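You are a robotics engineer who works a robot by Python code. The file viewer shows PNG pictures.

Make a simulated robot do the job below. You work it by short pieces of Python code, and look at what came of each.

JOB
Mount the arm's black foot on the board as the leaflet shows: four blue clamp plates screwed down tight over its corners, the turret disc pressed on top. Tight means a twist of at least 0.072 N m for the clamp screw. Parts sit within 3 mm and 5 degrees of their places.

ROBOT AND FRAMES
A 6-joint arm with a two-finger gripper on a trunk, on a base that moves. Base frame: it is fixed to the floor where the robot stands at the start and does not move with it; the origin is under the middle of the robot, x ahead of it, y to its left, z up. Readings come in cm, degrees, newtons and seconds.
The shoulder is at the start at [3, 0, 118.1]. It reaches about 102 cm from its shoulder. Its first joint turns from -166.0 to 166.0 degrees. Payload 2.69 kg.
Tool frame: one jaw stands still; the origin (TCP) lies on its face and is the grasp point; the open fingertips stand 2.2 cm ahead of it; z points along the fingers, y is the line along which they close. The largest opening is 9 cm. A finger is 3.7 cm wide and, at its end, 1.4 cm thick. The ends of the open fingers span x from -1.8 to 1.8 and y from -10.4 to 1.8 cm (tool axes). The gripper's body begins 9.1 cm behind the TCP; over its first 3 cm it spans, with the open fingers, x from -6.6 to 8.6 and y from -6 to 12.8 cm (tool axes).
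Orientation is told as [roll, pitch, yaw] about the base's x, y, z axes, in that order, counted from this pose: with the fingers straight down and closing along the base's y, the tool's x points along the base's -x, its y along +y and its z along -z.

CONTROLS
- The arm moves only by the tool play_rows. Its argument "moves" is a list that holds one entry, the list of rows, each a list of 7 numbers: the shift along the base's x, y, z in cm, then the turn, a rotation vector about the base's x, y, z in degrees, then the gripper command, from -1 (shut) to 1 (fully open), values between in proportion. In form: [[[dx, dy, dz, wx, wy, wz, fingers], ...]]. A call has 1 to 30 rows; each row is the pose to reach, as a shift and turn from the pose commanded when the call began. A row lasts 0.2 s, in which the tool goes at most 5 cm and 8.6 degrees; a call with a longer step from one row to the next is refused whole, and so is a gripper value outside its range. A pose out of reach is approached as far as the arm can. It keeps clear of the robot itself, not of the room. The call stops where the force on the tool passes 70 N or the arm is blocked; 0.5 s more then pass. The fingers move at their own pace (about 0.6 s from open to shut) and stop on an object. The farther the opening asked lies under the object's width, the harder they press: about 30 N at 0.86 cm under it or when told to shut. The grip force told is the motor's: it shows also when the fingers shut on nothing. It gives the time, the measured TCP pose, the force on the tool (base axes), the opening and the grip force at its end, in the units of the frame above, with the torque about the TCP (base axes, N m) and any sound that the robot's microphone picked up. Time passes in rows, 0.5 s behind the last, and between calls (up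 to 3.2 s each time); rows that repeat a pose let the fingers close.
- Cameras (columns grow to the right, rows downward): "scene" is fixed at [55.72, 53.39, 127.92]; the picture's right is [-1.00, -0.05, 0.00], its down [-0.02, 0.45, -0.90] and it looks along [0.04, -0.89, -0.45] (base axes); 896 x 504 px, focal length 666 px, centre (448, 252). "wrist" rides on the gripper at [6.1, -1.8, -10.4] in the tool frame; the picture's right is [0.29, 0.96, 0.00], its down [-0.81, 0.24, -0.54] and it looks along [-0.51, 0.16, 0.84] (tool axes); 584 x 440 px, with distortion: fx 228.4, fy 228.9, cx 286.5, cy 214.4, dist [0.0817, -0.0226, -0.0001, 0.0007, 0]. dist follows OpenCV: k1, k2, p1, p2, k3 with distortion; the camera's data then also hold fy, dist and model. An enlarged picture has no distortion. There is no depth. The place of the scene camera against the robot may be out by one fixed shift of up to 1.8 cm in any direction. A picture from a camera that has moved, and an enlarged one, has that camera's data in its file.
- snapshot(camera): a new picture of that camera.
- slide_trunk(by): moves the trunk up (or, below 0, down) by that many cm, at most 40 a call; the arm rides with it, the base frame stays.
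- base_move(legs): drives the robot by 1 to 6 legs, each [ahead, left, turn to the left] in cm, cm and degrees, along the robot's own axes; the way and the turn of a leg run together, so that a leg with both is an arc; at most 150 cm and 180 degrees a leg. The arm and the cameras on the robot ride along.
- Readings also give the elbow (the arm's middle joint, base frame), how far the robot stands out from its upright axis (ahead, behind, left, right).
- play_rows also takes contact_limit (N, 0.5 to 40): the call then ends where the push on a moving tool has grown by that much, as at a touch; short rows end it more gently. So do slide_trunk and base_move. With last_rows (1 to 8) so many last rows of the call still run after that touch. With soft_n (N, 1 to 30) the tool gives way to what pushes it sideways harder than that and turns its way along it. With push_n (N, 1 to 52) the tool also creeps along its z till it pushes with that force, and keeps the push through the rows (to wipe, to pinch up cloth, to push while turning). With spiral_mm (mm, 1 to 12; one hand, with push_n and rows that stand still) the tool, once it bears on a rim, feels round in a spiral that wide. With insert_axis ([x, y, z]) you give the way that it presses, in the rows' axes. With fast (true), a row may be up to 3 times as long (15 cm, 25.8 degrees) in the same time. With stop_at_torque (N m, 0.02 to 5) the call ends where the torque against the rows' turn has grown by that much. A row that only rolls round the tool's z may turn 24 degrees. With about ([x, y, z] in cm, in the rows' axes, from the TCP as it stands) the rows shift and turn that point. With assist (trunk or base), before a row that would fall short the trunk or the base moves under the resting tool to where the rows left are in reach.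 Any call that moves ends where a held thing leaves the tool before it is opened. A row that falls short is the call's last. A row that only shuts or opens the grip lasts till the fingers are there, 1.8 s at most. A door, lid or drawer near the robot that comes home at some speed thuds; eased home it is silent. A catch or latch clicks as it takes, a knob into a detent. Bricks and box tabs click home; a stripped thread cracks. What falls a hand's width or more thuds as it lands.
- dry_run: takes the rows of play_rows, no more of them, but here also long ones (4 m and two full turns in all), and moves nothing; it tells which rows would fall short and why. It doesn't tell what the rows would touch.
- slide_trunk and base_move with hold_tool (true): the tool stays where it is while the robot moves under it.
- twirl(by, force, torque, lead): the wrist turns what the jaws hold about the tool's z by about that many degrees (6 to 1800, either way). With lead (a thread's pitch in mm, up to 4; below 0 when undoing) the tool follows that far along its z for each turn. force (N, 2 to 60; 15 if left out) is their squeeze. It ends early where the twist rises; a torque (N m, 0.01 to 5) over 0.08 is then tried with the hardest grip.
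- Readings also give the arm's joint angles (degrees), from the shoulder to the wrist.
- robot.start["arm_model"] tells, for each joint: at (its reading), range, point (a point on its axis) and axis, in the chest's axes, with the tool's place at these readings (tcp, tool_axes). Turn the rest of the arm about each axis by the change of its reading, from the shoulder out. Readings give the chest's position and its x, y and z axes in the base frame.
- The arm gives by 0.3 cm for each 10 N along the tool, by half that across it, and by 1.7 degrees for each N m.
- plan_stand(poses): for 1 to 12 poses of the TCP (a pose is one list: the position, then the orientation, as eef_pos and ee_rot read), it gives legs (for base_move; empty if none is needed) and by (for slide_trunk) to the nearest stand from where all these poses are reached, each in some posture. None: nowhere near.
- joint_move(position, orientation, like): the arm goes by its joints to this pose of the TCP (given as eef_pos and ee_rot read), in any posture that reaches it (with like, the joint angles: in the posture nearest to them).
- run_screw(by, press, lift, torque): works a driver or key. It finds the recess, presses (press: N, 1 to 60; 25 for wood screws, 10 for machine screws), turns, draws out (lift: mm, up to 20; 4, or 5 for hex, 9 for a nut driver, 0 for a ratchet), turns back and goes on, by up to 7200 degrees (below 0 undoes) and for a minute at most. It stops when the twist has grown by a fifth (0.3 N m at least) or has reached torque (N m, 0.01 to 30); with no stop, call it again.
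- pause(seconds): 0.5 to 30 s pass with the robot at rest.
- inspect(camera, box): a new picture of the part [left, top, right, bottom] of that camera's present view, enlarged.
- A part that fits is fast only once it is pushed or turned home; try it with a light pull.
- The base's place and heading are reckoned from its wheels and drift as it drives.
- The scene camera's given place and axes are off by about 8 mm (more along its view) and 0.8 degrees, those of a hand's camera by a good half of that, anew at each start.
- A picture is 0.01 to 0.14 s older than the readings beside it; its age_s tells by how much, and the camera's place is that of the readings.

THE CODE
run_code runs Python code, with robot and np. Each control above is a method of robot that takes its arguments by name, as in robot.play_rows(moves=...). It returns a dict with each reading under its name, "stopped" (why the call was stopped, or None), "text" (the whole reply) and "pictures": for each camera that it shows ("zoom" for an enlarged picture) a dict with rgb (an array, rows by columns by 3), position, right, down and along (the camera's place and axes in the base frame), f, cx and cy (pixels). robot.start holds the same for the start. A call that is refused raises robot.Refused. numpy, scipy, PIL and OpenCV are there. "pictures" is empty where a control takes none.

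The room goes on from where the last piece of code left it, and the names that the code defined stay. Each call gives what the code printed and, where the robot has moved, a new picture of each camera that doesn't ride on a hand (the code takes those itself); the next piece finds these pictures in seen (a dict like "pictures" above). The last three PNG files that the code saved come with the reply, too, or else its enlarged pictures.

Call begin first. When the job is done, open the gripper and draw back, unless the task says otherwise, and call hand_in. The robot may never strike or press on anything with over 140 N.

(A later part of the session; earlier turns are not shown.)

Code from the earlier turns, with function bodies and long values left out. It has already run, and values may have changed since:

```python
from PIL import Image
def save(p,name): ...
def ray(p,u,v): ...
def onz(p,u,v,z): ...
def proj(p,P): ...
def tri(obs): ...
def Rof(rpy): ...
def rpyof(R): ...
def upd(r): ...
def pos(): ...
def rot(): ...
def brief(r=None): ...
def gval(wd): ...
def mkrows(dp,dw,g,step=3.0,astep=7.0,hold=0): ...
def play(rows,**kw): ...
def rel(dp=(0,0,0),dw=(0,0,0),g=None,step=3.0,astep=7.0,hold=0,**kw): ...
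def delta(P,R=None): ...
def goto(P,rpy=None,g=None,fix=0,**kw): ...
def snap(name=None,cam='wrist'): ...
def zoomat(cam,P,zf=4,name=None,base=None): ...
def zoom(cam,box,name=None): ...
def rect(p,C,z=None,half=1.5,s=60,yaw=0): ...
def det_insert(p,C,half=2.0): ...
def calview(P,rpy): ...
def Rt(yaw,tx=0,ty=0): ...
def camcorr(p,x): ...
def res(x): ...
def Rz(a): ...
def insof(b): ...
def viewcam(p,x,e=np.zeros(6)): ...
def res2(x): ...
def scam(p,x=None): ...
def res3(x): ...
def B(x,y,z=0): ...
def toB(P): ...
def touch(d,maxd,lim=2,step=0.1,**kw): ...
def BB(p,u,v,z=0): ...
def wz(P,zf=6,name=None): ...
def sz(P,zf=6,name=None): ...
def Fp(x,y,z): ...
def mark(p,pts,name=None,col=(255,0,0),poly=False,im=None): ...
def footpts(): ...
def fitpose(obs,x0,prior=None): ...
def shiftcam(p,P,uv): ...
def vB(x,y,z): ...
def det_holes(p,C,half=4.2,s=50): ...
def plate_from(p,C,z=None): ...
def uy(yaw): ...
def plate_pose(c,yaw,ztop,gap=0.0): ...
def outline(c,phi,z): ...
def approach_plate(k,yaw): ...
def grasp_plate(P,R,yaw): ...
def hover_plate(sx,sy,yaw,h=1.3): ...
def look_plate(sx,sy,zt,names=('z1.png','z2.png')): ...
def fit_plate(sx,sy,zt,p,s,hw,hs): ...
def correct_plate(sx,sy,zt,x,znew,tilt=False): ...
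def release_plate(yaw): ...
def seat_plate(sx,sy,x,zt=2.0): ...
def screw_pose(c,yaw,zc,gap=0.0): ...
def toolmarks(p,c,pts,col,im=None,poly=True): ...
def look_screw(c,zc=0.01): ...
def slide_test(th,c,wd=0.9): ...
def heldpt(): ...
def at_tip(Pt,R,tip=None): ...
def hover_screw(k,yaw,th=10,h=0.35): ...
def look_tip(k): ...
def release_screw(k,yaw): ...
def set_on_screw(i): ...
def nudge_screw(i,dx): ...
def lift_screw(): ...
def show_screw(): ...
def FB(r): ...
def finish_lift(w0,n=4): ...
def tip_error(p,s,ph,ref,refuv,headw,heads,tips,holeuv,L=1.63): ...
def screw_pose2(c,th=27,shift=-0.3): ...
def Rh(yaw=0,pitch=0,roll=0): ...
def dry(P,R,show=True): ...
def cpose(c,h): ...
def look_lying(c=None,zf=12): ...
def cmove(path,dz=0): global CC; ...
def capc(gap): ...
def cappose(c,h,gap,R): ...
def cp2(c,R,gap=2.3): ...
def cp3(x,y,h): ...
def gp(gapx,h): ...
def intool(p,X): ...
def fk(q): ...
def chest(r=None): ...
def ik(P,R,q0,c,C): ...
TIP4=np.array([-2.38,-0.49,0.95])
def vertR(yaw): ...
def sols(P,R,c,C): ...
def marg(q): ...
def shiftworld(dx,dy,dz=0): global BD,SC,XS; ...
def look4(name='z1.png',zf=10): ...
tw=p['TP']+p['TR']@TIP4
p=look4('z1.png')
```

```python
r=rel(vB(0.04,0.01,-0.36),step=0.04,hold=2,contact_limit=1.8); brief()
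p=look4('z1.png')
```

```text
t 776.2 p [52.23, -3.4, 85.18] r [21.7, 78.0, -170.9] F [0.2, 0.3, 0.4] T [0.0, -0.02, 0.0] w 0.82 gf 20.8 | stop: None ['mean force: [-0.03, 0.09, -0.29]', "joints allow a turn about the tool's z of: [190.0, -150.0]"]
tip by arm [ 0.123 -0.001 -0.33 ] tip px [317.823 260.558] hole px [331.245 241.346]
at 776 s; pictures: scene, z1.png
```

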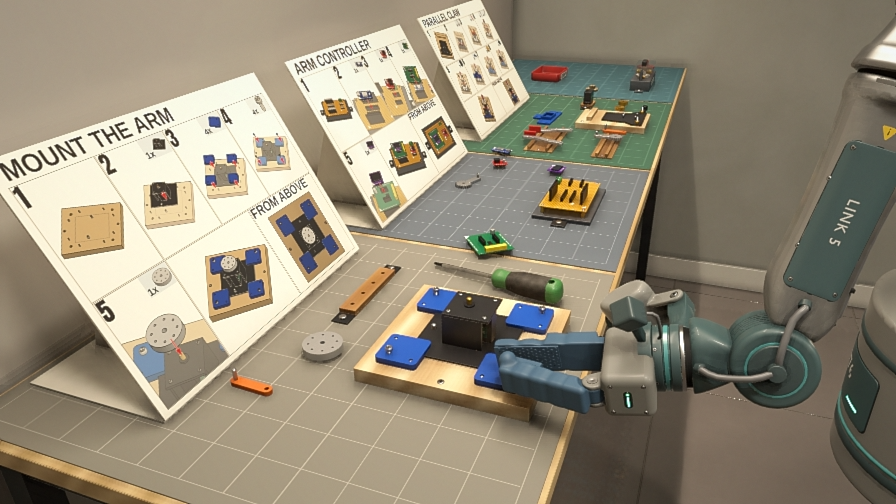

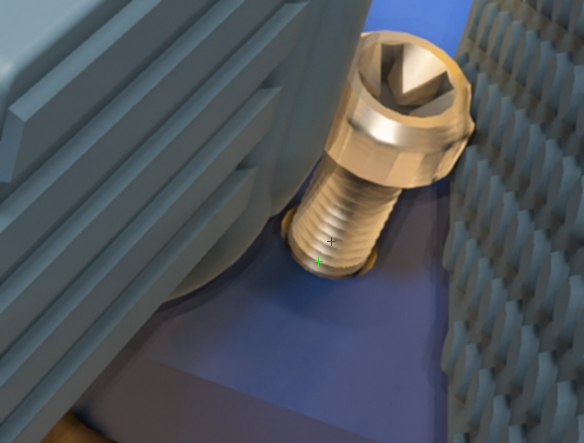

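```python
r=rel(vB(0.0,0.0,-0.32),step=0.04,hold=2,contact_limit=1.8); brief()
p=look4('z1.png')
```

```text
t 778.4 p [52.27, -3.48, 84.9] r [21.7, 78.0, -170.8] F [-0.4, 0.0, -0.1] T [0.0, -0.02, 0.0] w 0.82 gf 21.0 | stop: None ['mean force: [-0.11, 0.02, -0.19]', "joints allow a turn about the tool's z of: [190.0, -150.0]"]
tip by arm [ 0.161 -0.011 -0.63 ] tip px [318.644 258.78 ] hole px [345.443 211.637]
at 778 s; pictures: scene, z1.png
```

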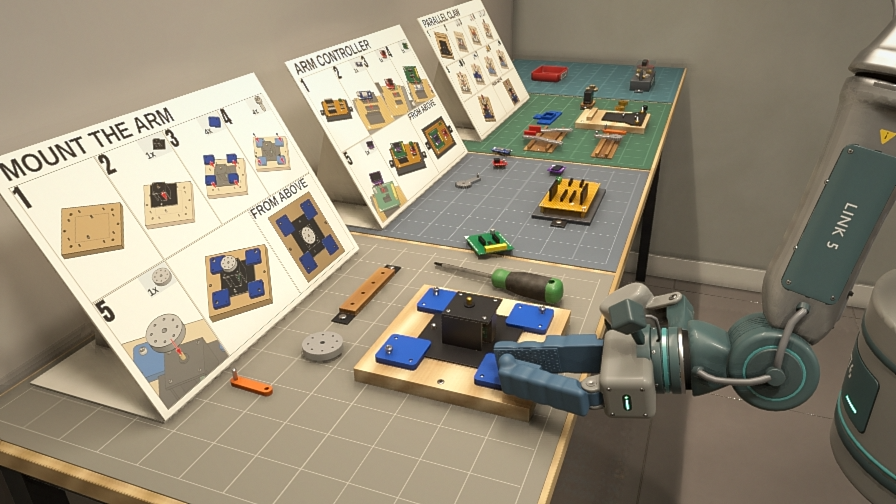

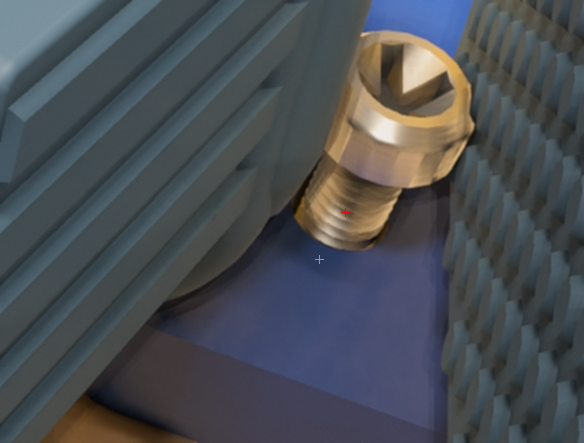

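```python
r=rel([0,0,0],g=gval(1.45),hold=4); brief()
p=look4('z1.png')
r=rel(vB(0.02,-0.25,0.15),step=0.1,contact_limit=3); brief()
r=rel(vB(0,0,3),step=0.4,contact_limit=3); brief()
r=rel(vB(-2,0,5),step=1.0); brief()
s=sz(B(-7,7,1.2),12,'z2.png')
s=sz(B(0,0,1.2),3.6,'z3.png')
```

```text
t 779.8 p [52.29, -3.53, 84.93] r [21.8, 77.9, -170.8] F [-0.5, -0.7, -0.4] T [0.01, 0.01, 0.03] w 1.42 gf 0.1 | stop: None ['mean force: [0.06, 0.07, 0.04]', "joints allow a turn about the tool's z of: [190.0, -150.0]"]
tip by arm [ 0.184 -0.064 -0.602] tip px [320.892 260.72 ] hole px [337.001 216.477]
t 780.7 p [52.21, -3.65, 85.09] r [21.7, 78.0, -170.8] F [0.2, -1.0, -0.3] T [0.01, 0.01, 0.0] w 1.42 gf 0.0 | stop: None ["joints allow a turn about the tool's z of: [190.0, -150.0]"]
t 782.6 p [52.04, -3.71, 88.05] r [21.7, 78.0, -170.9] F [-0.7, 0.1, -0.7] T [0.0, 0.0, 0.01] w 1.42 gf 0.0 | stop: None ["joints allow a turn about the tool's z of: [190.0, -150.0]"]
t 784.4 p [50.27, -2.92, 93.03] r [21.8, 77.9, -170.8] F [-0.7, -1.1, 0.7] T [0.01, -0.01, -0.02] w 1.42 gf 0.1 | stop: None ["joints allow a turn about the tool's z of: [200.0, -140.0]"]
at 784 s; pictures: scene, z1.png, z2.png, z3.png
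```

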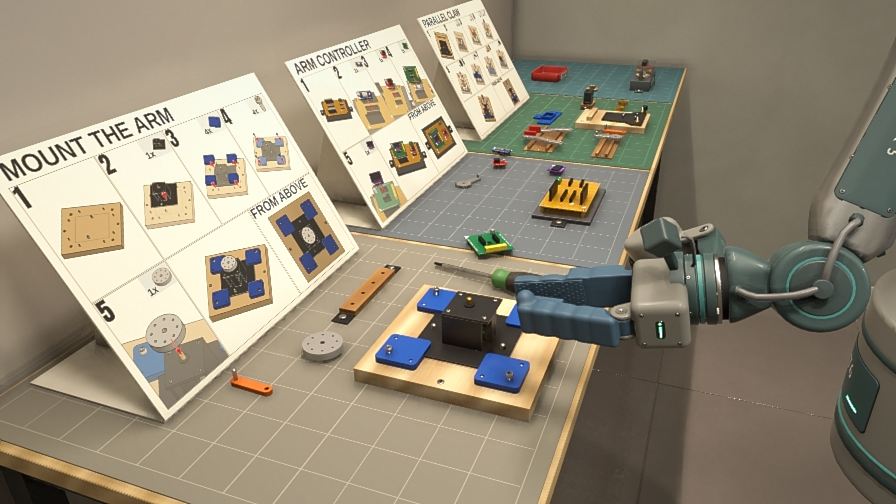

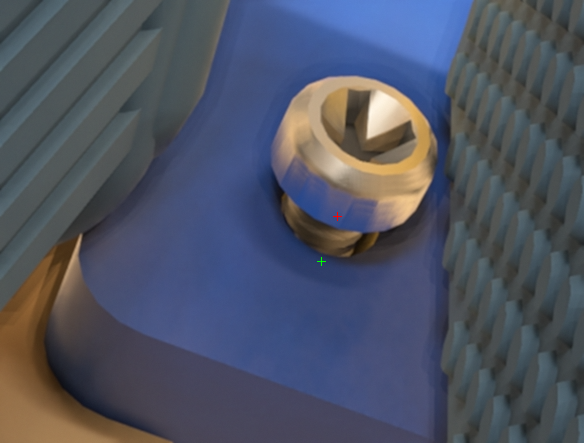

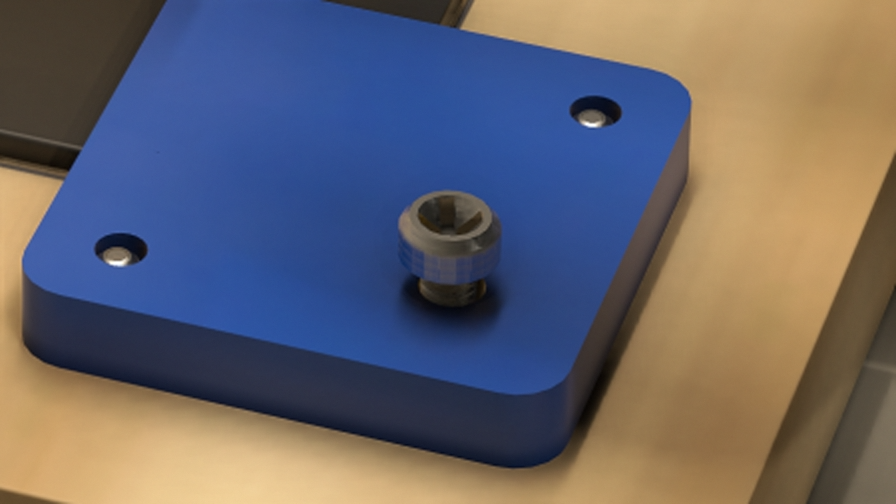

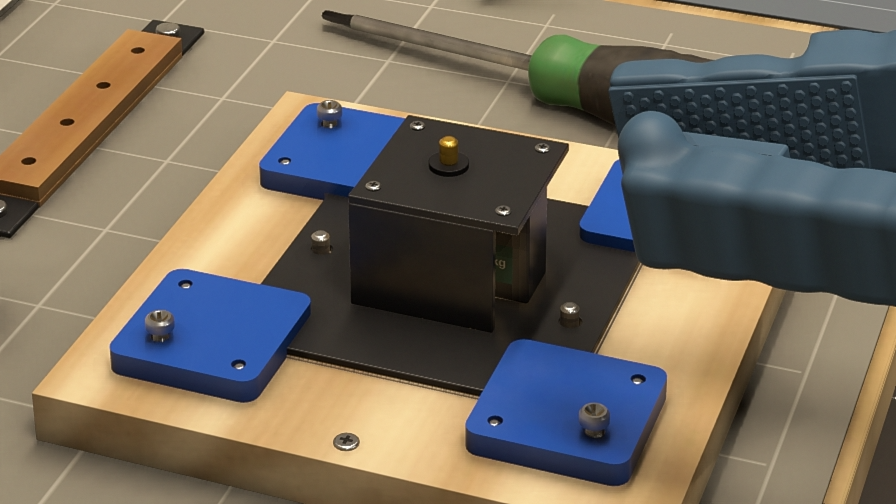

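```python
Rd=Rh(-9.6,0)
r=rel([0,0,3],step=1.5,g=gval(4.4))
r=goto(B(-9,-15.5,13),Rd,step=2.0,hold=2); brief(); print(r['joint angles'])
pD=wz(B(-3,-15,-0.2),1.6,'z1.png')
sD=sz(B(1.5,-15.8,-0.2),5,'z2.png')
print(capc(4.4),capc(3.2))
```

```text
t 788.3 p [43.6, -24.11, 95.37] r [-31.8, 89.7, 121.1] F [0.3, 0.4, 0.7] T [-0.01, 0.0, 0.01] w 4.44 gf 0.0 | stop: None ['mean force: [-0.16, -0.66, 0.13]', "joints allow a turn about the tool's z of: [180.0, -160.0]"]
[-35.1, 26.3, 0.0, 139.2, -134.6, 79.4, -10.0]
[ 0.    -5.18   0.937] [ 0.    -3.98   0.893]
at 788 s; pictures: scene, z1.png, z2.png
```

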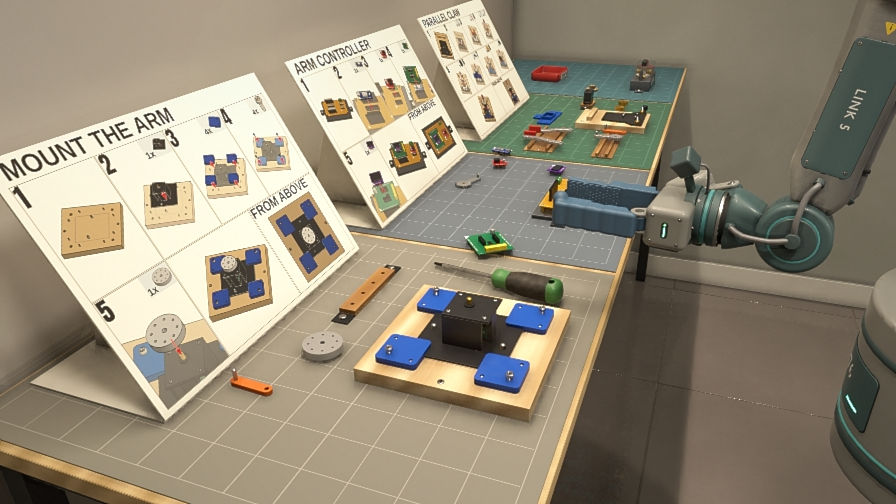

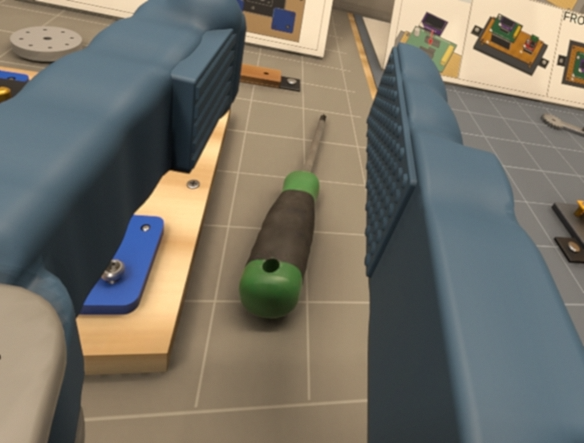

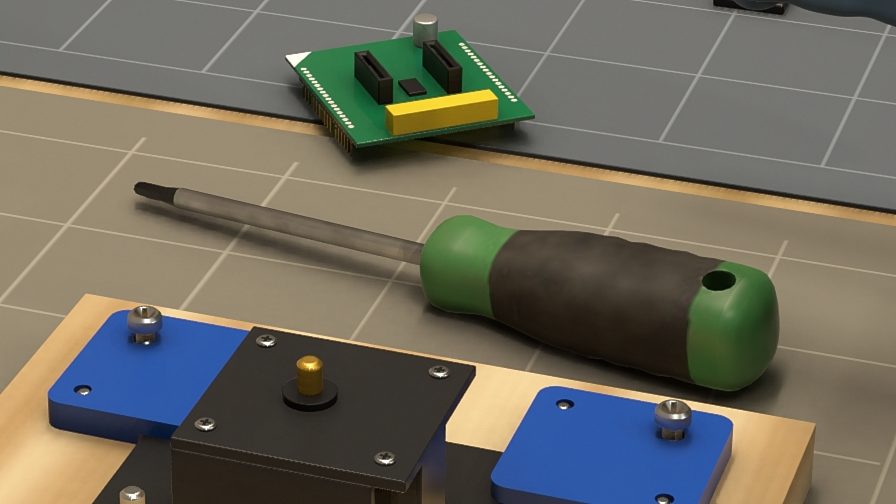

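```python
pD1=wz(B(7,-16.8,-0.4),6,'z1.png')
pD2=wz(B(-4,-14.9,-0.2),3.2,'z2.png')
mark(pD2,[B(-10,-10,0),B(-10,-10,-1.8),B(-4.1,-7.5,0.8)],'z2.png')
print(proj(sD,[B(-10,-10,0),B(10,-10,0),B(-4.1,-7.5,0.8),B(-7.03,-6.97,1.6),B(7.03,-7.02,1.6)]))
```

```text
[[816.645 422.211]
 [ 84.857 292.053]
 [563.626 402.714]
 [674.682 406.222]
 [143.367 310.187]]
at 788 s; pictures: z1.png, z2.png
```

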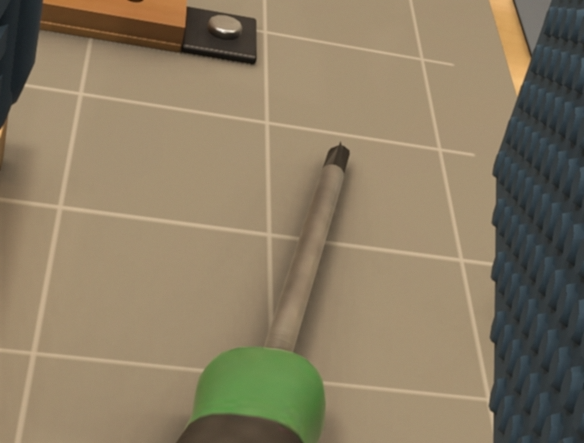

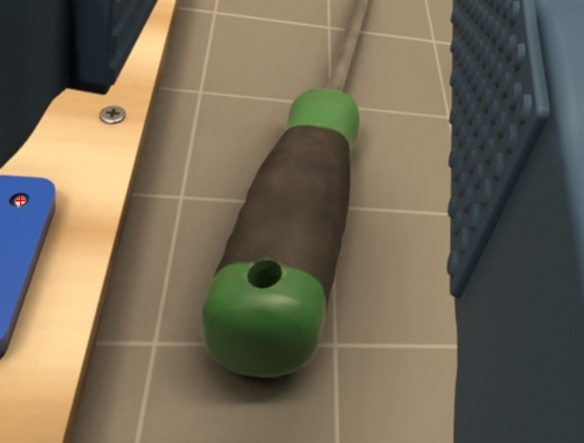

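```python
X,e=tri([(pD1,340.5,144),(sD,134,187)]); print('tip',toB(X),e); Tt=toB(X)
X,e=tri([(pD2,265,273),(sD,719,280)]); print('hang hole',toB(X),e)
# axis = intersection of two planes through the centre lines
def plane(p,a,b):
    o,d1=ray(p,*a);_,d2=ray(p,*b);n=np.cross(d1,d2);return o,n/np.linalg.norm(n)
o1,n1=plane(pD1,(340.5,146),(279,348)); o2,n2=plane(sD,(136,188),(421,254))
def online(p,uv,o,n):
    O,d=ray(p,*uv); return O+d*((o-O)@n)/(d@n)
for uv in [(134,187),(177,197),(421,254),(500,272),(600,296),(700,319),(778,337)]: print(uv,toB(online(sD,uv,o1,n1)))
o3,n3=plane(pD2,(324,120),(264,318))
for uv in [(460,264),(600,297),(730,326),(778,337)]: print('handle',uv,toB(online(sD,uv,o3,n3)))
# widths
for a,b in [((203,312),(326,318)),((237,220),(349,232)),((289,112),(359,124))]:
    A=BB(pD2,*a,-0.25);Bq=BB(pD2,*b,-0.25);print('w',np.linalg.norm(A-Bq),(A+Bq)/2)
for a,b in [((612,233),(585,357)),((742,264),(722,390)),((470,215),(452,313))]:
    P=online(sD,((a[0]+b[0])/2,(a[1]+b[1])/2),o3,n3); print('h',np.hypot(a[0]-b[0],a[1]-b[1])/sD['f']*((P-sD['position'])@sD['along']),toB(P))
```

```text
tip [ 11.987 -18.282  -1.19 ] [0.014, 0.014]
hang hole [ -6.464 -13.953   1.39 ] [0.046, 0.046]
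(134, 187) [ 11.989 -18.299  -1.214]
(177, 197) [ 10.488 -17.97   -1.123]
(421, 254) [  2.418 -16.203  -0.646]
(500, 272) [ -0.041 -15.664  -0.487]
(600, 296) [ -3.057 -15.003  -0.328]
(700, 319) [ -5.967 -14.366  -0.145]
(778, 337) [ -8.167 -13.884  -0.009]
handle (460, 264) [  1.184 -15.898  -0.581]
handle (600, 297) [ -3.065 -14.975  -0.343]
handle (730, 326) [ -6.824 -14.16   -0.084]
handle (778, 337) [ -8.17  -13.868   0.   ]
w 3.301549663726385 [ -6.581 -14.234  -0.25 ]
w 3.4258597364276415 [ -3.624 -14.92   -0.25 ]
w 2.5543351049093173 [  1.129 -15.885  -0.25 ]
h 3.44406730276664 [ -3.019 -14.987  -0.296]
h 3.382939896688632 [ -6.882 -14.148  -0.096]
h 2.7718094490694 [  1.153 -15.891  -0.572]
at 788 s; pictures: none, as the robot has not moved
```

```python
DRV0=dict(butt=np.array([-8.17,-13.88,0.0]),tip=np.array([11.99,-18.29,-1.2]))
ud=DRV0['tip']-DRV0['butt']; LD=np.linalg.norm(ud); ud/=LD
R50=Rh(-12.3,50)
Hc=DRV0['butt']+ud*5.6; print('grip centre',Hc)
# handle centre sits at tool (x=-0.6,y=-2.1,z=0.75)
P50=B(*Hc)-R50@np.array([-0.55,-2.08,0.8]); print(toB(P50))
for P in (P50,P50+[0,0,6]): print([(np.round(q).astype(int).tolist(),int(marg(q))) for q in sols(P,R50,*chest()) if q[5]>0])
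r=goto(P50+[0,0,7],R50,step=2.0,astep=6,hold=2); brief(); print(r['joint angles'])
p=wz(B(*Hc),2.2); mark(p,[B(*Hc),B(*DRV0['butt']),B(*DRV0['tip']),B(-6.464,-13.953,1.39)],'z1.png')
```

```text
grip centre [ -2.709 -15.075  -0.325]
[ -3.242 -17.087   0.641]
[([-22, 28, 0, 119, -94, 21, -58], 28)]
[([-22, 22, 0, 117, -73, 22, -80], 30)]
t 790.8 p [48.71, -27.36, 89.81] r [0.1, 40.1, 149.9] F [0.1, -0.1, -1.2] T [-0.02, -0.02, 0.02] w 4.44 gf 0.0 | stop: None ['mean force: [0.06, 0.24, 0.0]', "joints allow a turn about the tool's z of: [250.0, -90.0]"]
[-22.6, 20.6, 0.0, 116.3, -69.6, 23.2, -83.9]
at 791 s; pictures: scene, z1.png
```

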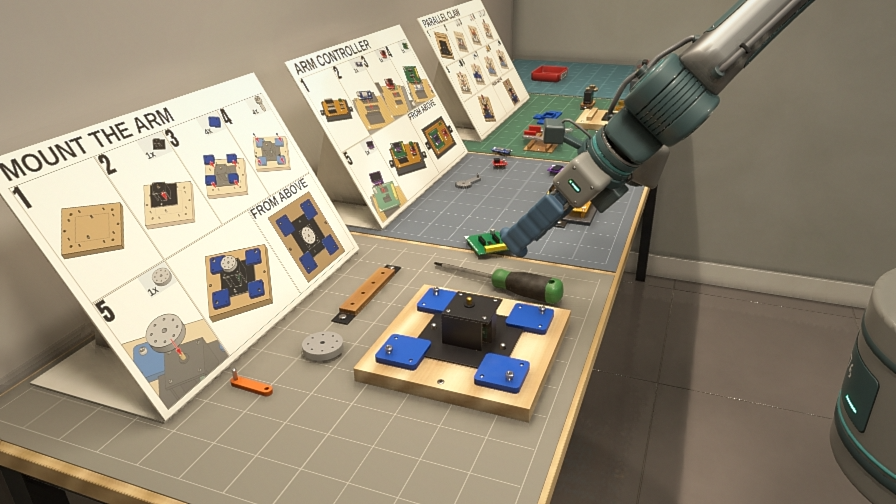

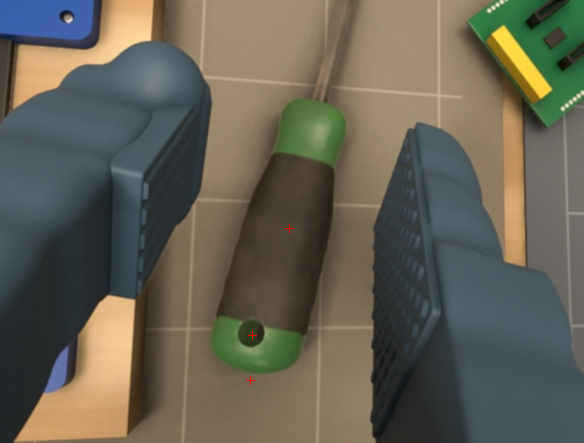

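```python
r=goto(P50+[0,0,2.8],R50,step=0.5,hold=1,contact_limit=3); brief()
r=goto(P50+[0,0,0.1],R50,step=0.25,hold=2,contact_limit=2.5); brief(); print(toB(pos()))
p=wz(B(*Hc),2.0); mark(p,[B(*Hc),B(-6.464,-13.953,1.39)],'z1.png')
s=sz(B(*Hc),5,'z2.png')
```

```text
t 793.1 p [48.86, -27.34, 85.52] r [0.1, 40.1, 149.9] F [-0.3, -0.2, -0.3] T [-0.01, 0.01, -0.02] w 4.44 gf 0.2 | stop: None ["joints allow a turn about the tool's z of: [240.0, -100.0]"]
t 795.9 p [48.78, -27.34, 82.86] r [-0.2, 39.9, 149.6] F [0.4, -0.1, 1.5] T [0.02, -0.03, 0.01] w 4.44 gf 0.1 | stop: None ['mean force: [0.17, 0.27, -0.27]', "joints allow a turn about the tool's z of: [230.0, -110.0]"]
[ -3.226 -17.105   0.688]
at 796 s; pictures: scene, z1.png, z2.png
```

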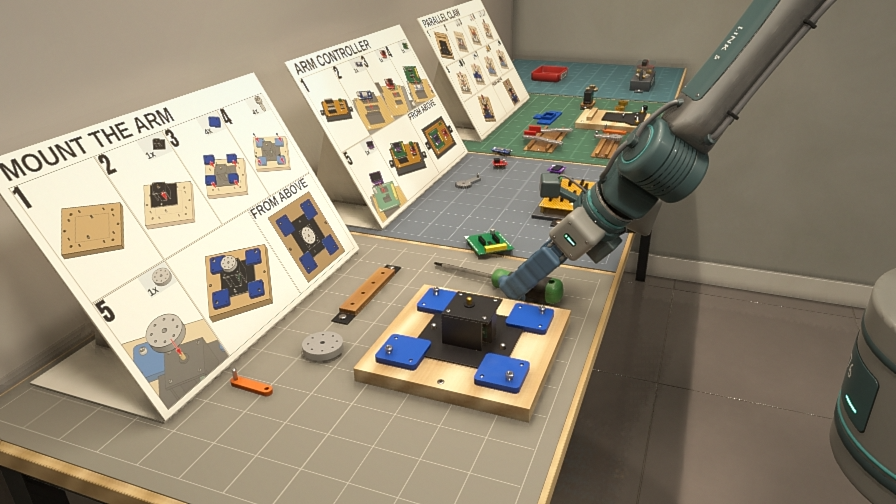

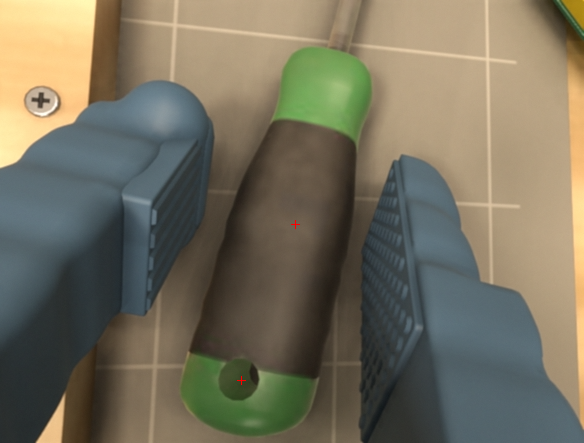

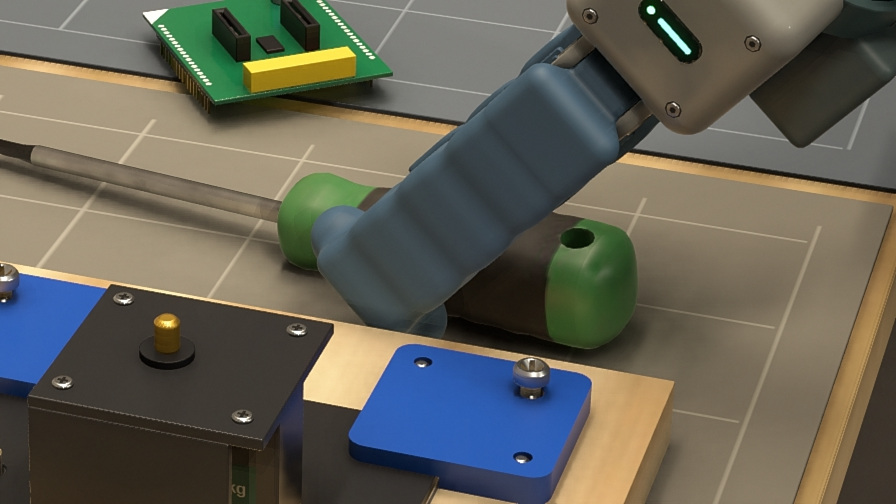

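```python
lf=vB(*(Rz(-12.3)@[0,1,0]))
r=rel(lf*0.38,step=0.15,contact_limit=2); brief()
r=rel([0,0,0],g=gval(3.7),hold=2)
r=rel([0,0,0],g=gval(2.6),hold=4); brief()
p=wz(B(*Hc),2.0,'z1.png')
r=rel([0,0,0.6],step=0.2,hold=2); brief()
s=sz(B(*Hc)+vB(4,0,0),4,'z2.png')
```

```text
t 797.0 p [49.04, -26.98, 82.93] r [-0.2, 39.9, 149.5] F [-0.7, -0.1, -0.1] T [0.01, 0.01, 0.02] w 4.44 gf 0.0 | stop: None ["joints allow a turn about the tool's z of: [230.0, -110.0]"]
t 799.9 p [49.02, -26.98, 82.94] r [0.2, 39.8, 149.8] F [0.0, -1.9, 1.9] T [-0.07, -0.01, -0.02] w 3.23 gf 18.6 | stop: None ['mean force: [0.12, -1.09, 1.28]', "joints allow a turn about the tool's z of: [230.0, -110.0]"]
t 801.4 p [49.0, -26.84, 83.41] r [-0.1, 39.9, 149.8] F [-0.8, 0.0, -0.9] T [-0.01, 0.06, -0.01] w 3.23 gf 18.2 | stop: None ['mean force: [0.12, -0.33, -0.91]', "joints allow a turn about the tool's z of: [230.0, -110.0]"]
at 801 s; pictures: scene, z1.png, z2.png
```

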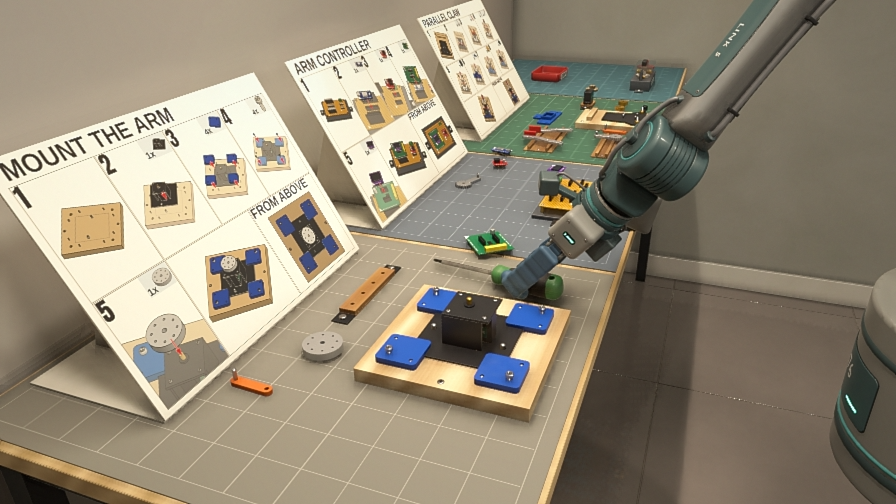

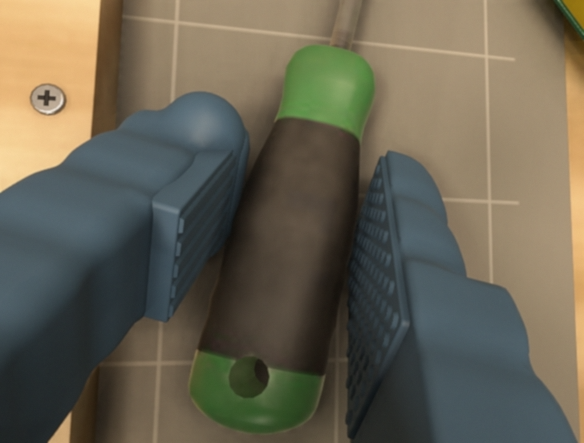

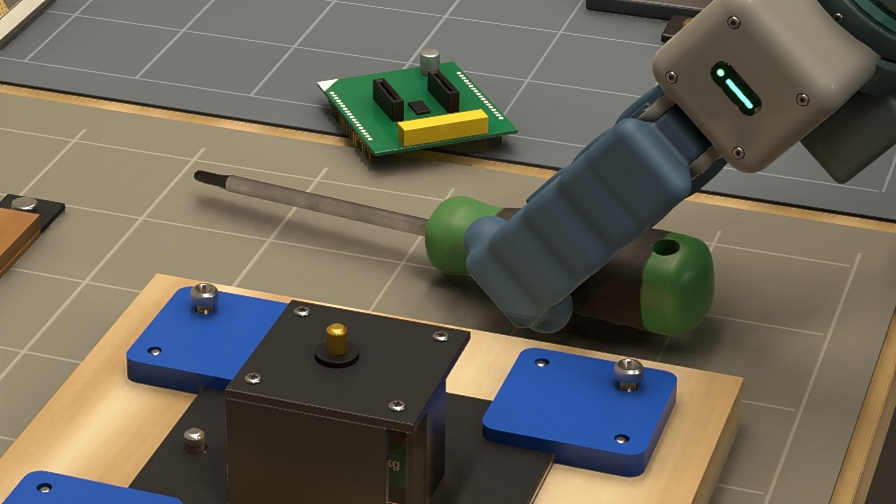

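```python
r=rel(vB(-0.7,-1.9,0),step=0.3,hold=1,contact_limit=3); brief()
r=rel([0,0,-0.7],step=0.08,hold=2,contact_limit=1.8); brief(); print(toB(pos()))
r=rel([0,0,0],g=gval(3.6),hold=3); r=rel([0,0,0],g=gval(4.4),hold=2); brief()
r=rel(-lf*0.45,step=0.15); r=rel([0,0,7],step=0.8,hold=1); brief()
Hc2=Hc+[-0.7,-1.9,0]
pE=wz(B(*Hc2)+vB(4,-1,0),1.7,'z1.png')
sE=sz(B(1.0,-17.8,-0.2),5,'z2.png')
```

```text
t 803.1 p [47.9, -28.68, 83.49] r [-0.2, 39.9, 149.8] F [-0.3, 0.4, -0.5] T [-0.01, 0.02, 0.01] w 3.23 gf 17.9 | stop: None ["joints allow a turn about the tool's z of: [230.0, -110.0]"]
t 805.7 p [47.73, -28.45, 82.87] r [-0.2, 39.9, 149.8] F [1.4, -0.8, 1.9] T [0.01, 0.05, -0.02] w 3.23 gf 18.2 | stop: stopped in row 10: the force on the tool changed by as much as was asked; the commanded pose now lies on the row's line, as far along as the tool got ["joints allow a turn about the tool's z of: [230.0, -110.0]", "stopped in row 10: the force on the tool changed by as much as was asked; the commanded pose now lies on the row's line, as far along as the tool got"]
[ -3.885 -18.484   0.698]
t 807.6 p [47.73, -28.42, 82.87] r [0.2, 40.0, 150.0] F [0.1, -2.4, 1.3] T [-0.06, 0.0, 0.01] w 4.44 gf 0.1 | stop: None ['mean force: [-0.07, -1.17, 1.17]', "joints allow a turn about the tool's z of: [230.0, -110.0]"]
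t 810.8 p [47.47, -28.89, 89.82] r [0.1, 40.0, 149.9] F [-0.8, 0.5, 0.1] T [-0.01, -0.04, 0.01] w 4.44 gf 0.1 | stop: None ["joints allow a turn about the tool's z of: [250.0, -90.0]"]
at 811 s; pictures: scene, z1.png, z2.png
```

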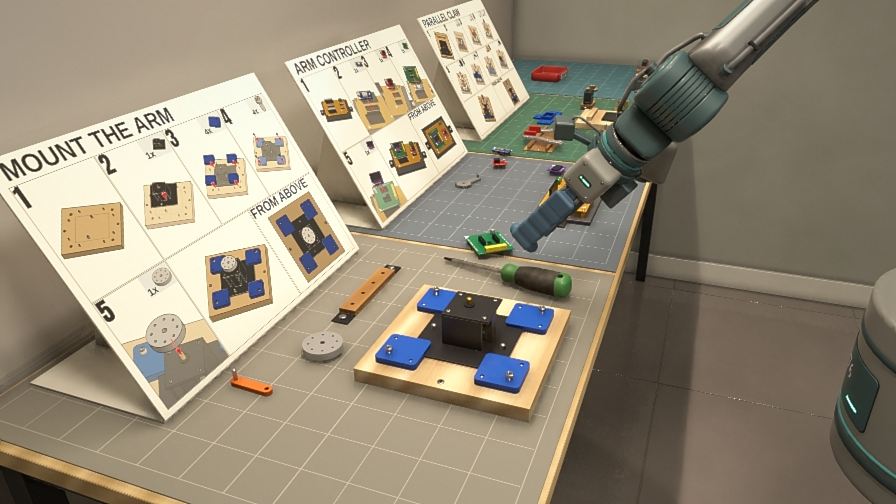

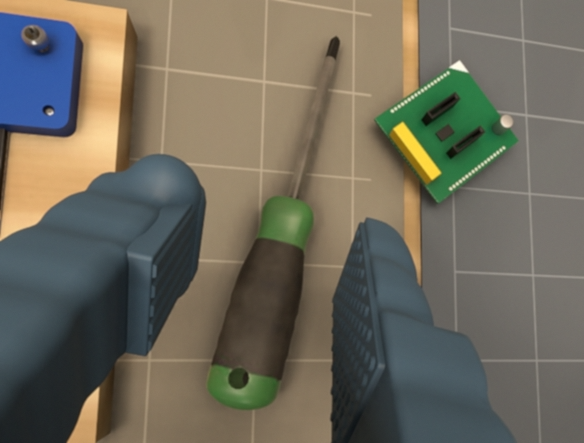

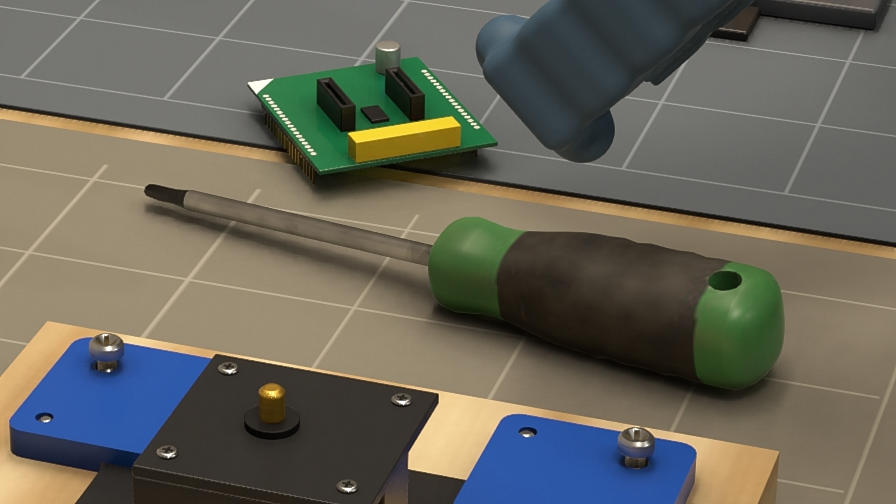

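```python
X,e=tri([(pE,336.5,36),(sE,144,189)]); print('tip',toB(X),e); Tt=toB(X)
X,e=tri([(pE,238.5,378.5),(sE,724.5,280)]); print('hang hole',toB(X),e)
o3,n3=plane(pE,(336.5,36),(243,392))
Bt=toB(online(sE,(783,336),o3,n3)); print('butt',Bt)
ud=Tt-Bt; LD=np.linalg.norm(ud); ud/=LD; hd=np.degrees(np.arctan2(ud[1],ud[0])); pt=np.degrees(np.arcsin(-ud[2])); print(LD,hd,pt)
DRV1=dict(butt=Bt,tip=Tt)
for uv in [(548,500),(575,420),(600,330),(620,270),(640,215)]: print('edge',BB(scam(seen['scene']),*uv,-1.8))
Rd=Rh(hd,pt)
# handle axis at tool x=-0.35, y=-1.9; butt at tool z=-3.6
Pd=B(*Bt)-Rd@np.array([-0.35,-1.9,-3.6]); print(toB(Pd))
print('body corners',[toB(Pd+Rd@np.array(v)) for v in [(-6.6,-6,-9.1),(-6.6,0,-9.1),(-6.6,12.8,-9.1)]])
print([(np.round(q).astype(int).tolist(),int(marg(q))) for q in sols(Pd,Rd,*chest()) if q[5]>0])
r=goto(Pd+[0,0,8],Rd,step=1.5,astep=6,hold=2); brief()
```

```text
tip [ 11.275 -20.287  -1.181] [0.041, 0.041]
hang hole [ -7.139 -15.831   1.331] [0.06, 0.06]
butt [ -8.879 -15.738  -0.003]
20.69423312049942 -12.720205089922151 3.2637488200611355
edge [-14.173  19.122  -1.8  ]
edge [-14.282   7.95   -1.8  ]
edge [-13.833  -9.518  -1.8  ]
edge [-13.859 -26.223  -1.8  ]
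edge [-14.158 -47.461  -1.8  ]
[ -5.772 -18.387   0.142]
body corners [array([-13.679, -10.451,  -5.929]), array([-15.   , -16.304,  -5.929]), array([-17.819, -28.79 ,  -5.929])]
[([-30, 47, 0, 132, -137, 86, -1], 15)]
t 813.0 p [45.98, -27.82, 90.38] r [-0.9, 86.5, 149.0] F [-0.9, -0.4, 0.6] T [0.02, 0.05, 0.04] w 4.44 gf 0.0 | stop: None ['mean force: [0.18, 0.04, 0.93]', "joints allow a turn about the tool's z of: [180.0, -160.0]"]
at 813 s; pictures: scene
```

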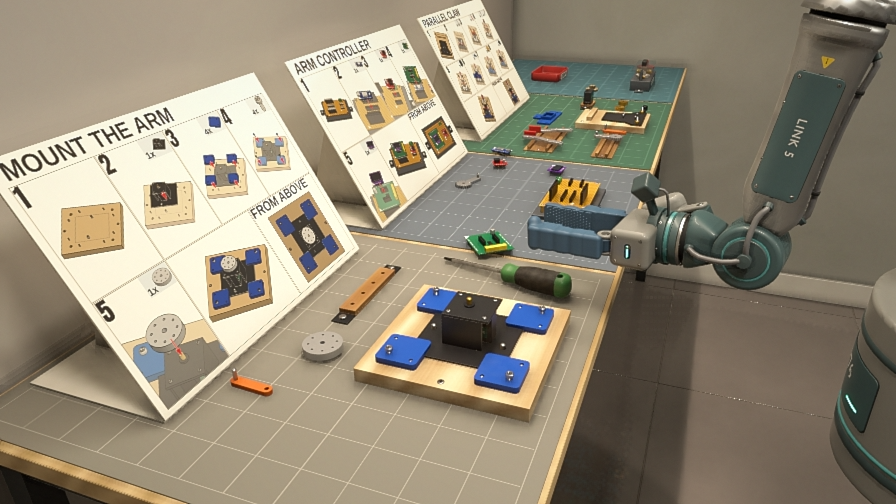

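```python
s=sz(B(-13,-14,2),4.0)
im=mark(s,[B(-13.6,y,-1.8) for y in range(-30,5,5)]); Image.fromarray(im).save('z1.png')
p=wz(B(-9,-15.5,-1),1.3); im=mark(p,[B(-13.6,y,-1.8) for y in range(-20,-8,2)]); mark(p,[B(*Bt),B(*Tt)],'z2.png',col=(0,255,0),im=im)
```

```text
at 813 s; pictures: z1.png, z2.png
```

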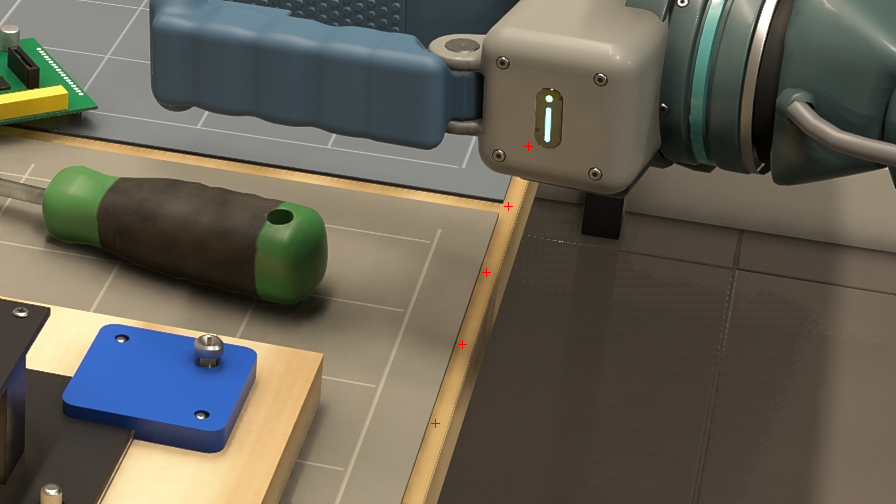

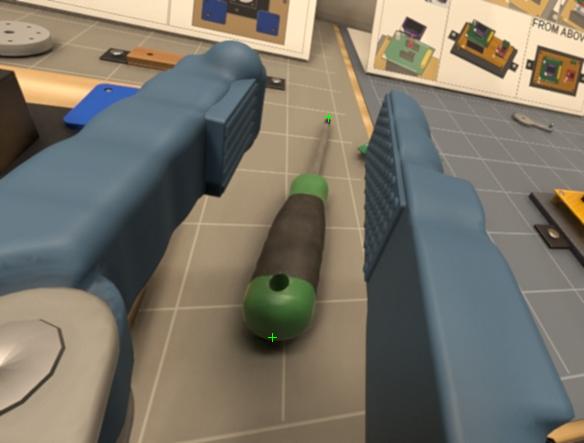

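```python
Pd=B(*Bt)-Rd@np.array([-0.35,-1.95,-3.2]); print(toB(Pd))
r=goto(Pd+[0,0,4.2],Rd,step=0.8,hold=1); brief()
r=goto(Pd+[0,0,1.0],Rd,step=0.3,hold=2,contact_limit=2.5); brief(); print(toB(pos()))
s=sz(B(-11,-14,0),4.5,'z1.png')
p=wz(B(*Bt)+vB(5,-1,0),1.8); mark(p,[B(*Bt),B(*Tt)],'z2.png',col=(0,255,0))
```

```text
[ -6.172 -18.348   0.165]
t 814.6 p [45.66, -27.73, 86.53] r [-4.0, 86.8, 145.3] F [0.1, -0.4, 0.8] T [0.0, -0.01, -0.03] w 4.44 gf 0.1 | stop: None ["joints allow a turn about the tool's z of: [170.0, -160.0]"]
t 817.4 p [45.46, -27.57, 83.38] r [4.7, 87.1, 154.1] F [0.4, -0.9, -0.1] T [0.0, 0.0, 0.0] w 4.44 gf 0.1 | stop: None ['mean force: [0.3, -0.08, 0.07]', "joints allow a turn about the tool's z of: [170.0, -170.0]"]
[ -6.316 -18.342   1.208]
at 817 s; pictures: scene, z1.png, z2.png
```

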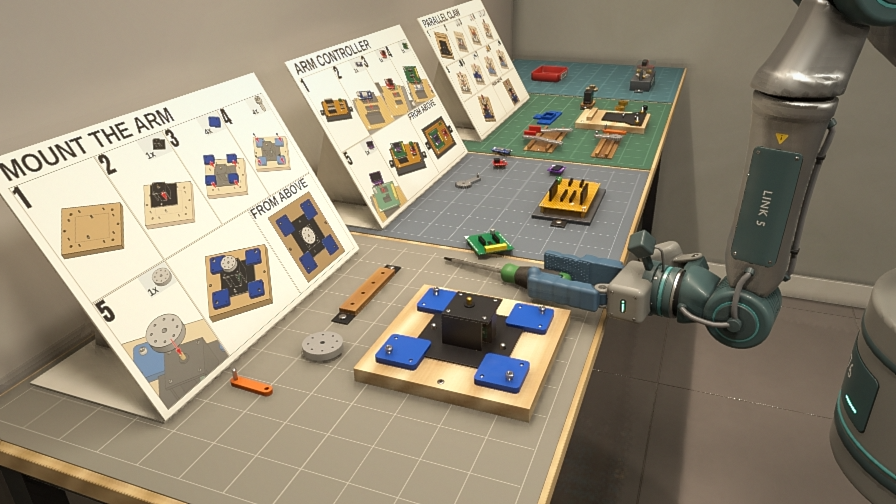

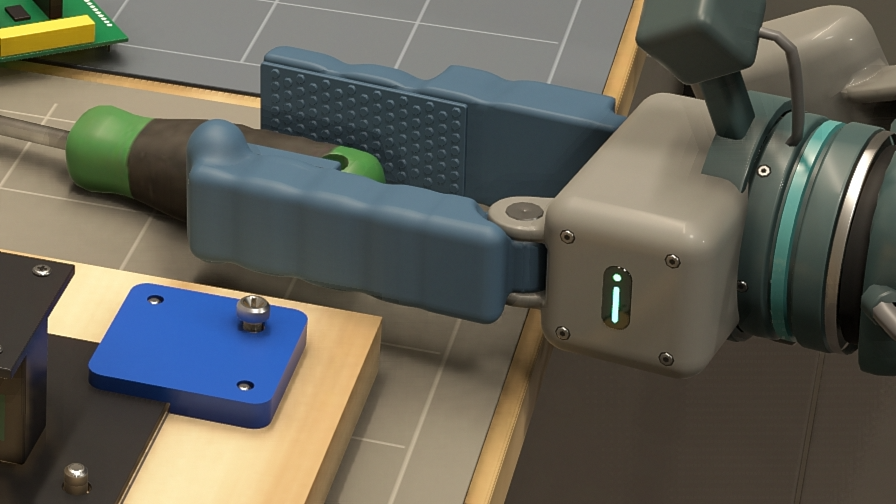

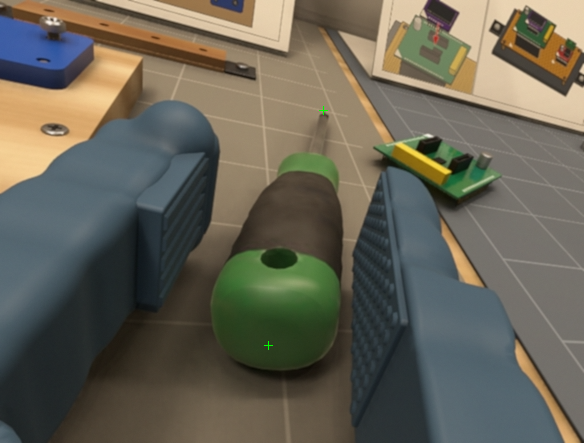

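```python
r=rel(vB(0.1,0,-1.3),step=0.08,hold=2,contact_limit=2.0); brief(); print(toB(pos()))
print('axis in tool',rot().T@(B(*Bt)-pos()),rot().T@(B(*Tt)-pos()))
s=sz(B(-11,-14,0),4.5,'z1.png')
```

```text
t 821.6 p [45.69, -27.53, 81.99] r [2.7, 86.9, 152.0] F [1.0, -1.1, 1.4] T [0.04, -0.03, -0.04] w 4.39 gf 0.1 | stop: stopped in row 18: the force on the tool changed by as much as was asked; the commanded pose now lies on the row's line, as far along as the tool got ["joints allow a turn about the tool's z of: [170.0, -170.0]", "stopped in row 18: the force on the tool changed by as much as was asked; the commanded pose now lies on the row's line, as far along as the tool got"]
[ -6.109 -18.233  -0.182]
axis in tool [ 0.008 -1.817 -3.26 ] [-0.052 -1.866 17.434]
at 822 s; pictures: scene, z1.png
```

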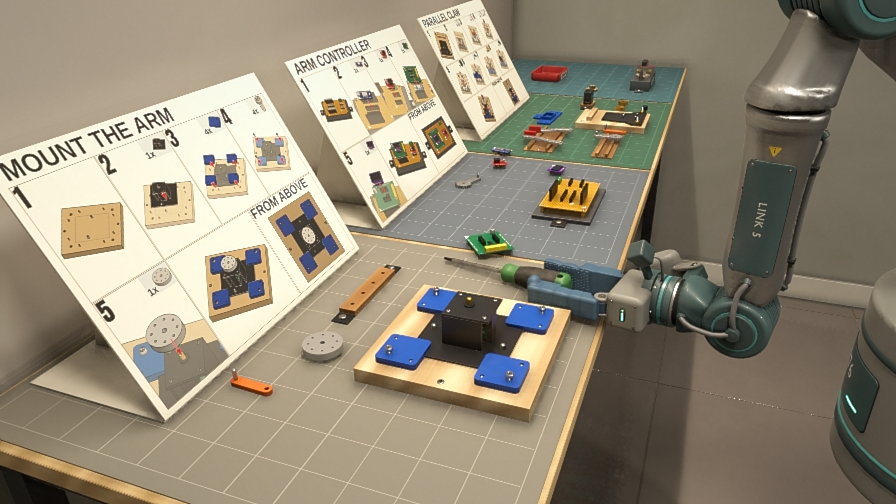

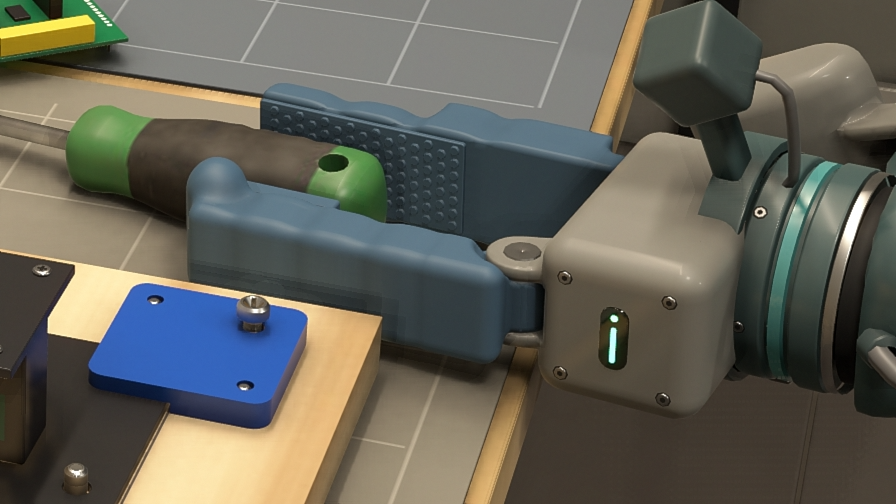

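```python
lf=vB(*(Rz(hd)@[0,1,0]))
r=rel([0,0,0.17],step=0.06,hold=1); r=rel(lf*0.17,step=0.08,hold=1,contact_limit=2); brief()
r=rel([0,0,0],g=gval(3.7),hold=2)
r=rel([0,0,0],g=gval(3.0),hold=3); brief()
r=rel([0,0,0],g=-1,hold=4); brief()
p=wz(pos()+rot()@np.array([0,-1.6,2]),1.8,'z1.png')
r=rel([0,0,1.0],step=0.2,hold=1,contact_limit=8); brief()
r=rel([0,0,4.0],step=0.6,hold=2); brief()
pF=wz(pos()+rot()@np.array([0,-1.6,15]),6); sF=sz(pos()+rot()@np.array([0,-1.6,10]),6)
T0=np.array([-0.15,-1.6,17.4])
mark(pF,[pF['TP']+pF['TR']@T0],'z2.png');mark(sF,[pF['TP']+pF['TR']@T0],'z3.png')
```

```text
t 823.5 p [45.66, -27.26, 82.33] r [4.7, 87.1, 154.1] F [0.4, -0.2, 0.5] T [0.01, 0.01, -0.02] w 4.47 gf 0.1 | stop: None ["joints allow a turn about the tool's z of: [170.0, -170.0]"]
t 825.7 p [45.74, -27.34, 82.28] r [4.1, 87.3, 153.4] F [-0.5, 0.2, 0.0] T [0.0, 0.08, -0.04] w 3.29 gf 8.7 | stop: None ['mean force: [-0.34, 0.18, -0.11]', "joints allow a turn about the tool's z of: [170.0, -170.0]"]
t 827.1 p [45.76, -27.31, 82.17] r [6.0, 87.0, 155.4] F [-0.6, 0.1, 0.1] T [0.01, 0.03, 0.01] w 3.23 gf 28.8 | stop: None ['mean force: [-0.11, 0.07, -0.06]', "joints allow a turn about the tool's z of: [170.0, -170.0]"]
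t 828.5 p [45.72, -27.19, 83.28] r [6.7, 87.0, 156.0] F [0.1, -0.3, -0.6] T [0.02, 0.08, -0.02] w 3.23 gf 28.1 | stop: None ["joints allow a turn about the tool's z of: [170.0, -170.0]"]
t 830.5 p [45.74, -27.31, 87.46] r [6.3, 87.0, 155.7] F [0.0, 1.1, -0.9] T [0.05, 0.08, -0.02] w 3.23 gf 28.1 | stop: None ['mean force: [0.08, -0.13, -1.43]', "joints allow a turn about the tool's z of: [170.0, -160.0]"]
at 831 s; pictures: scene, z1.png, z2.png, z3.png
```

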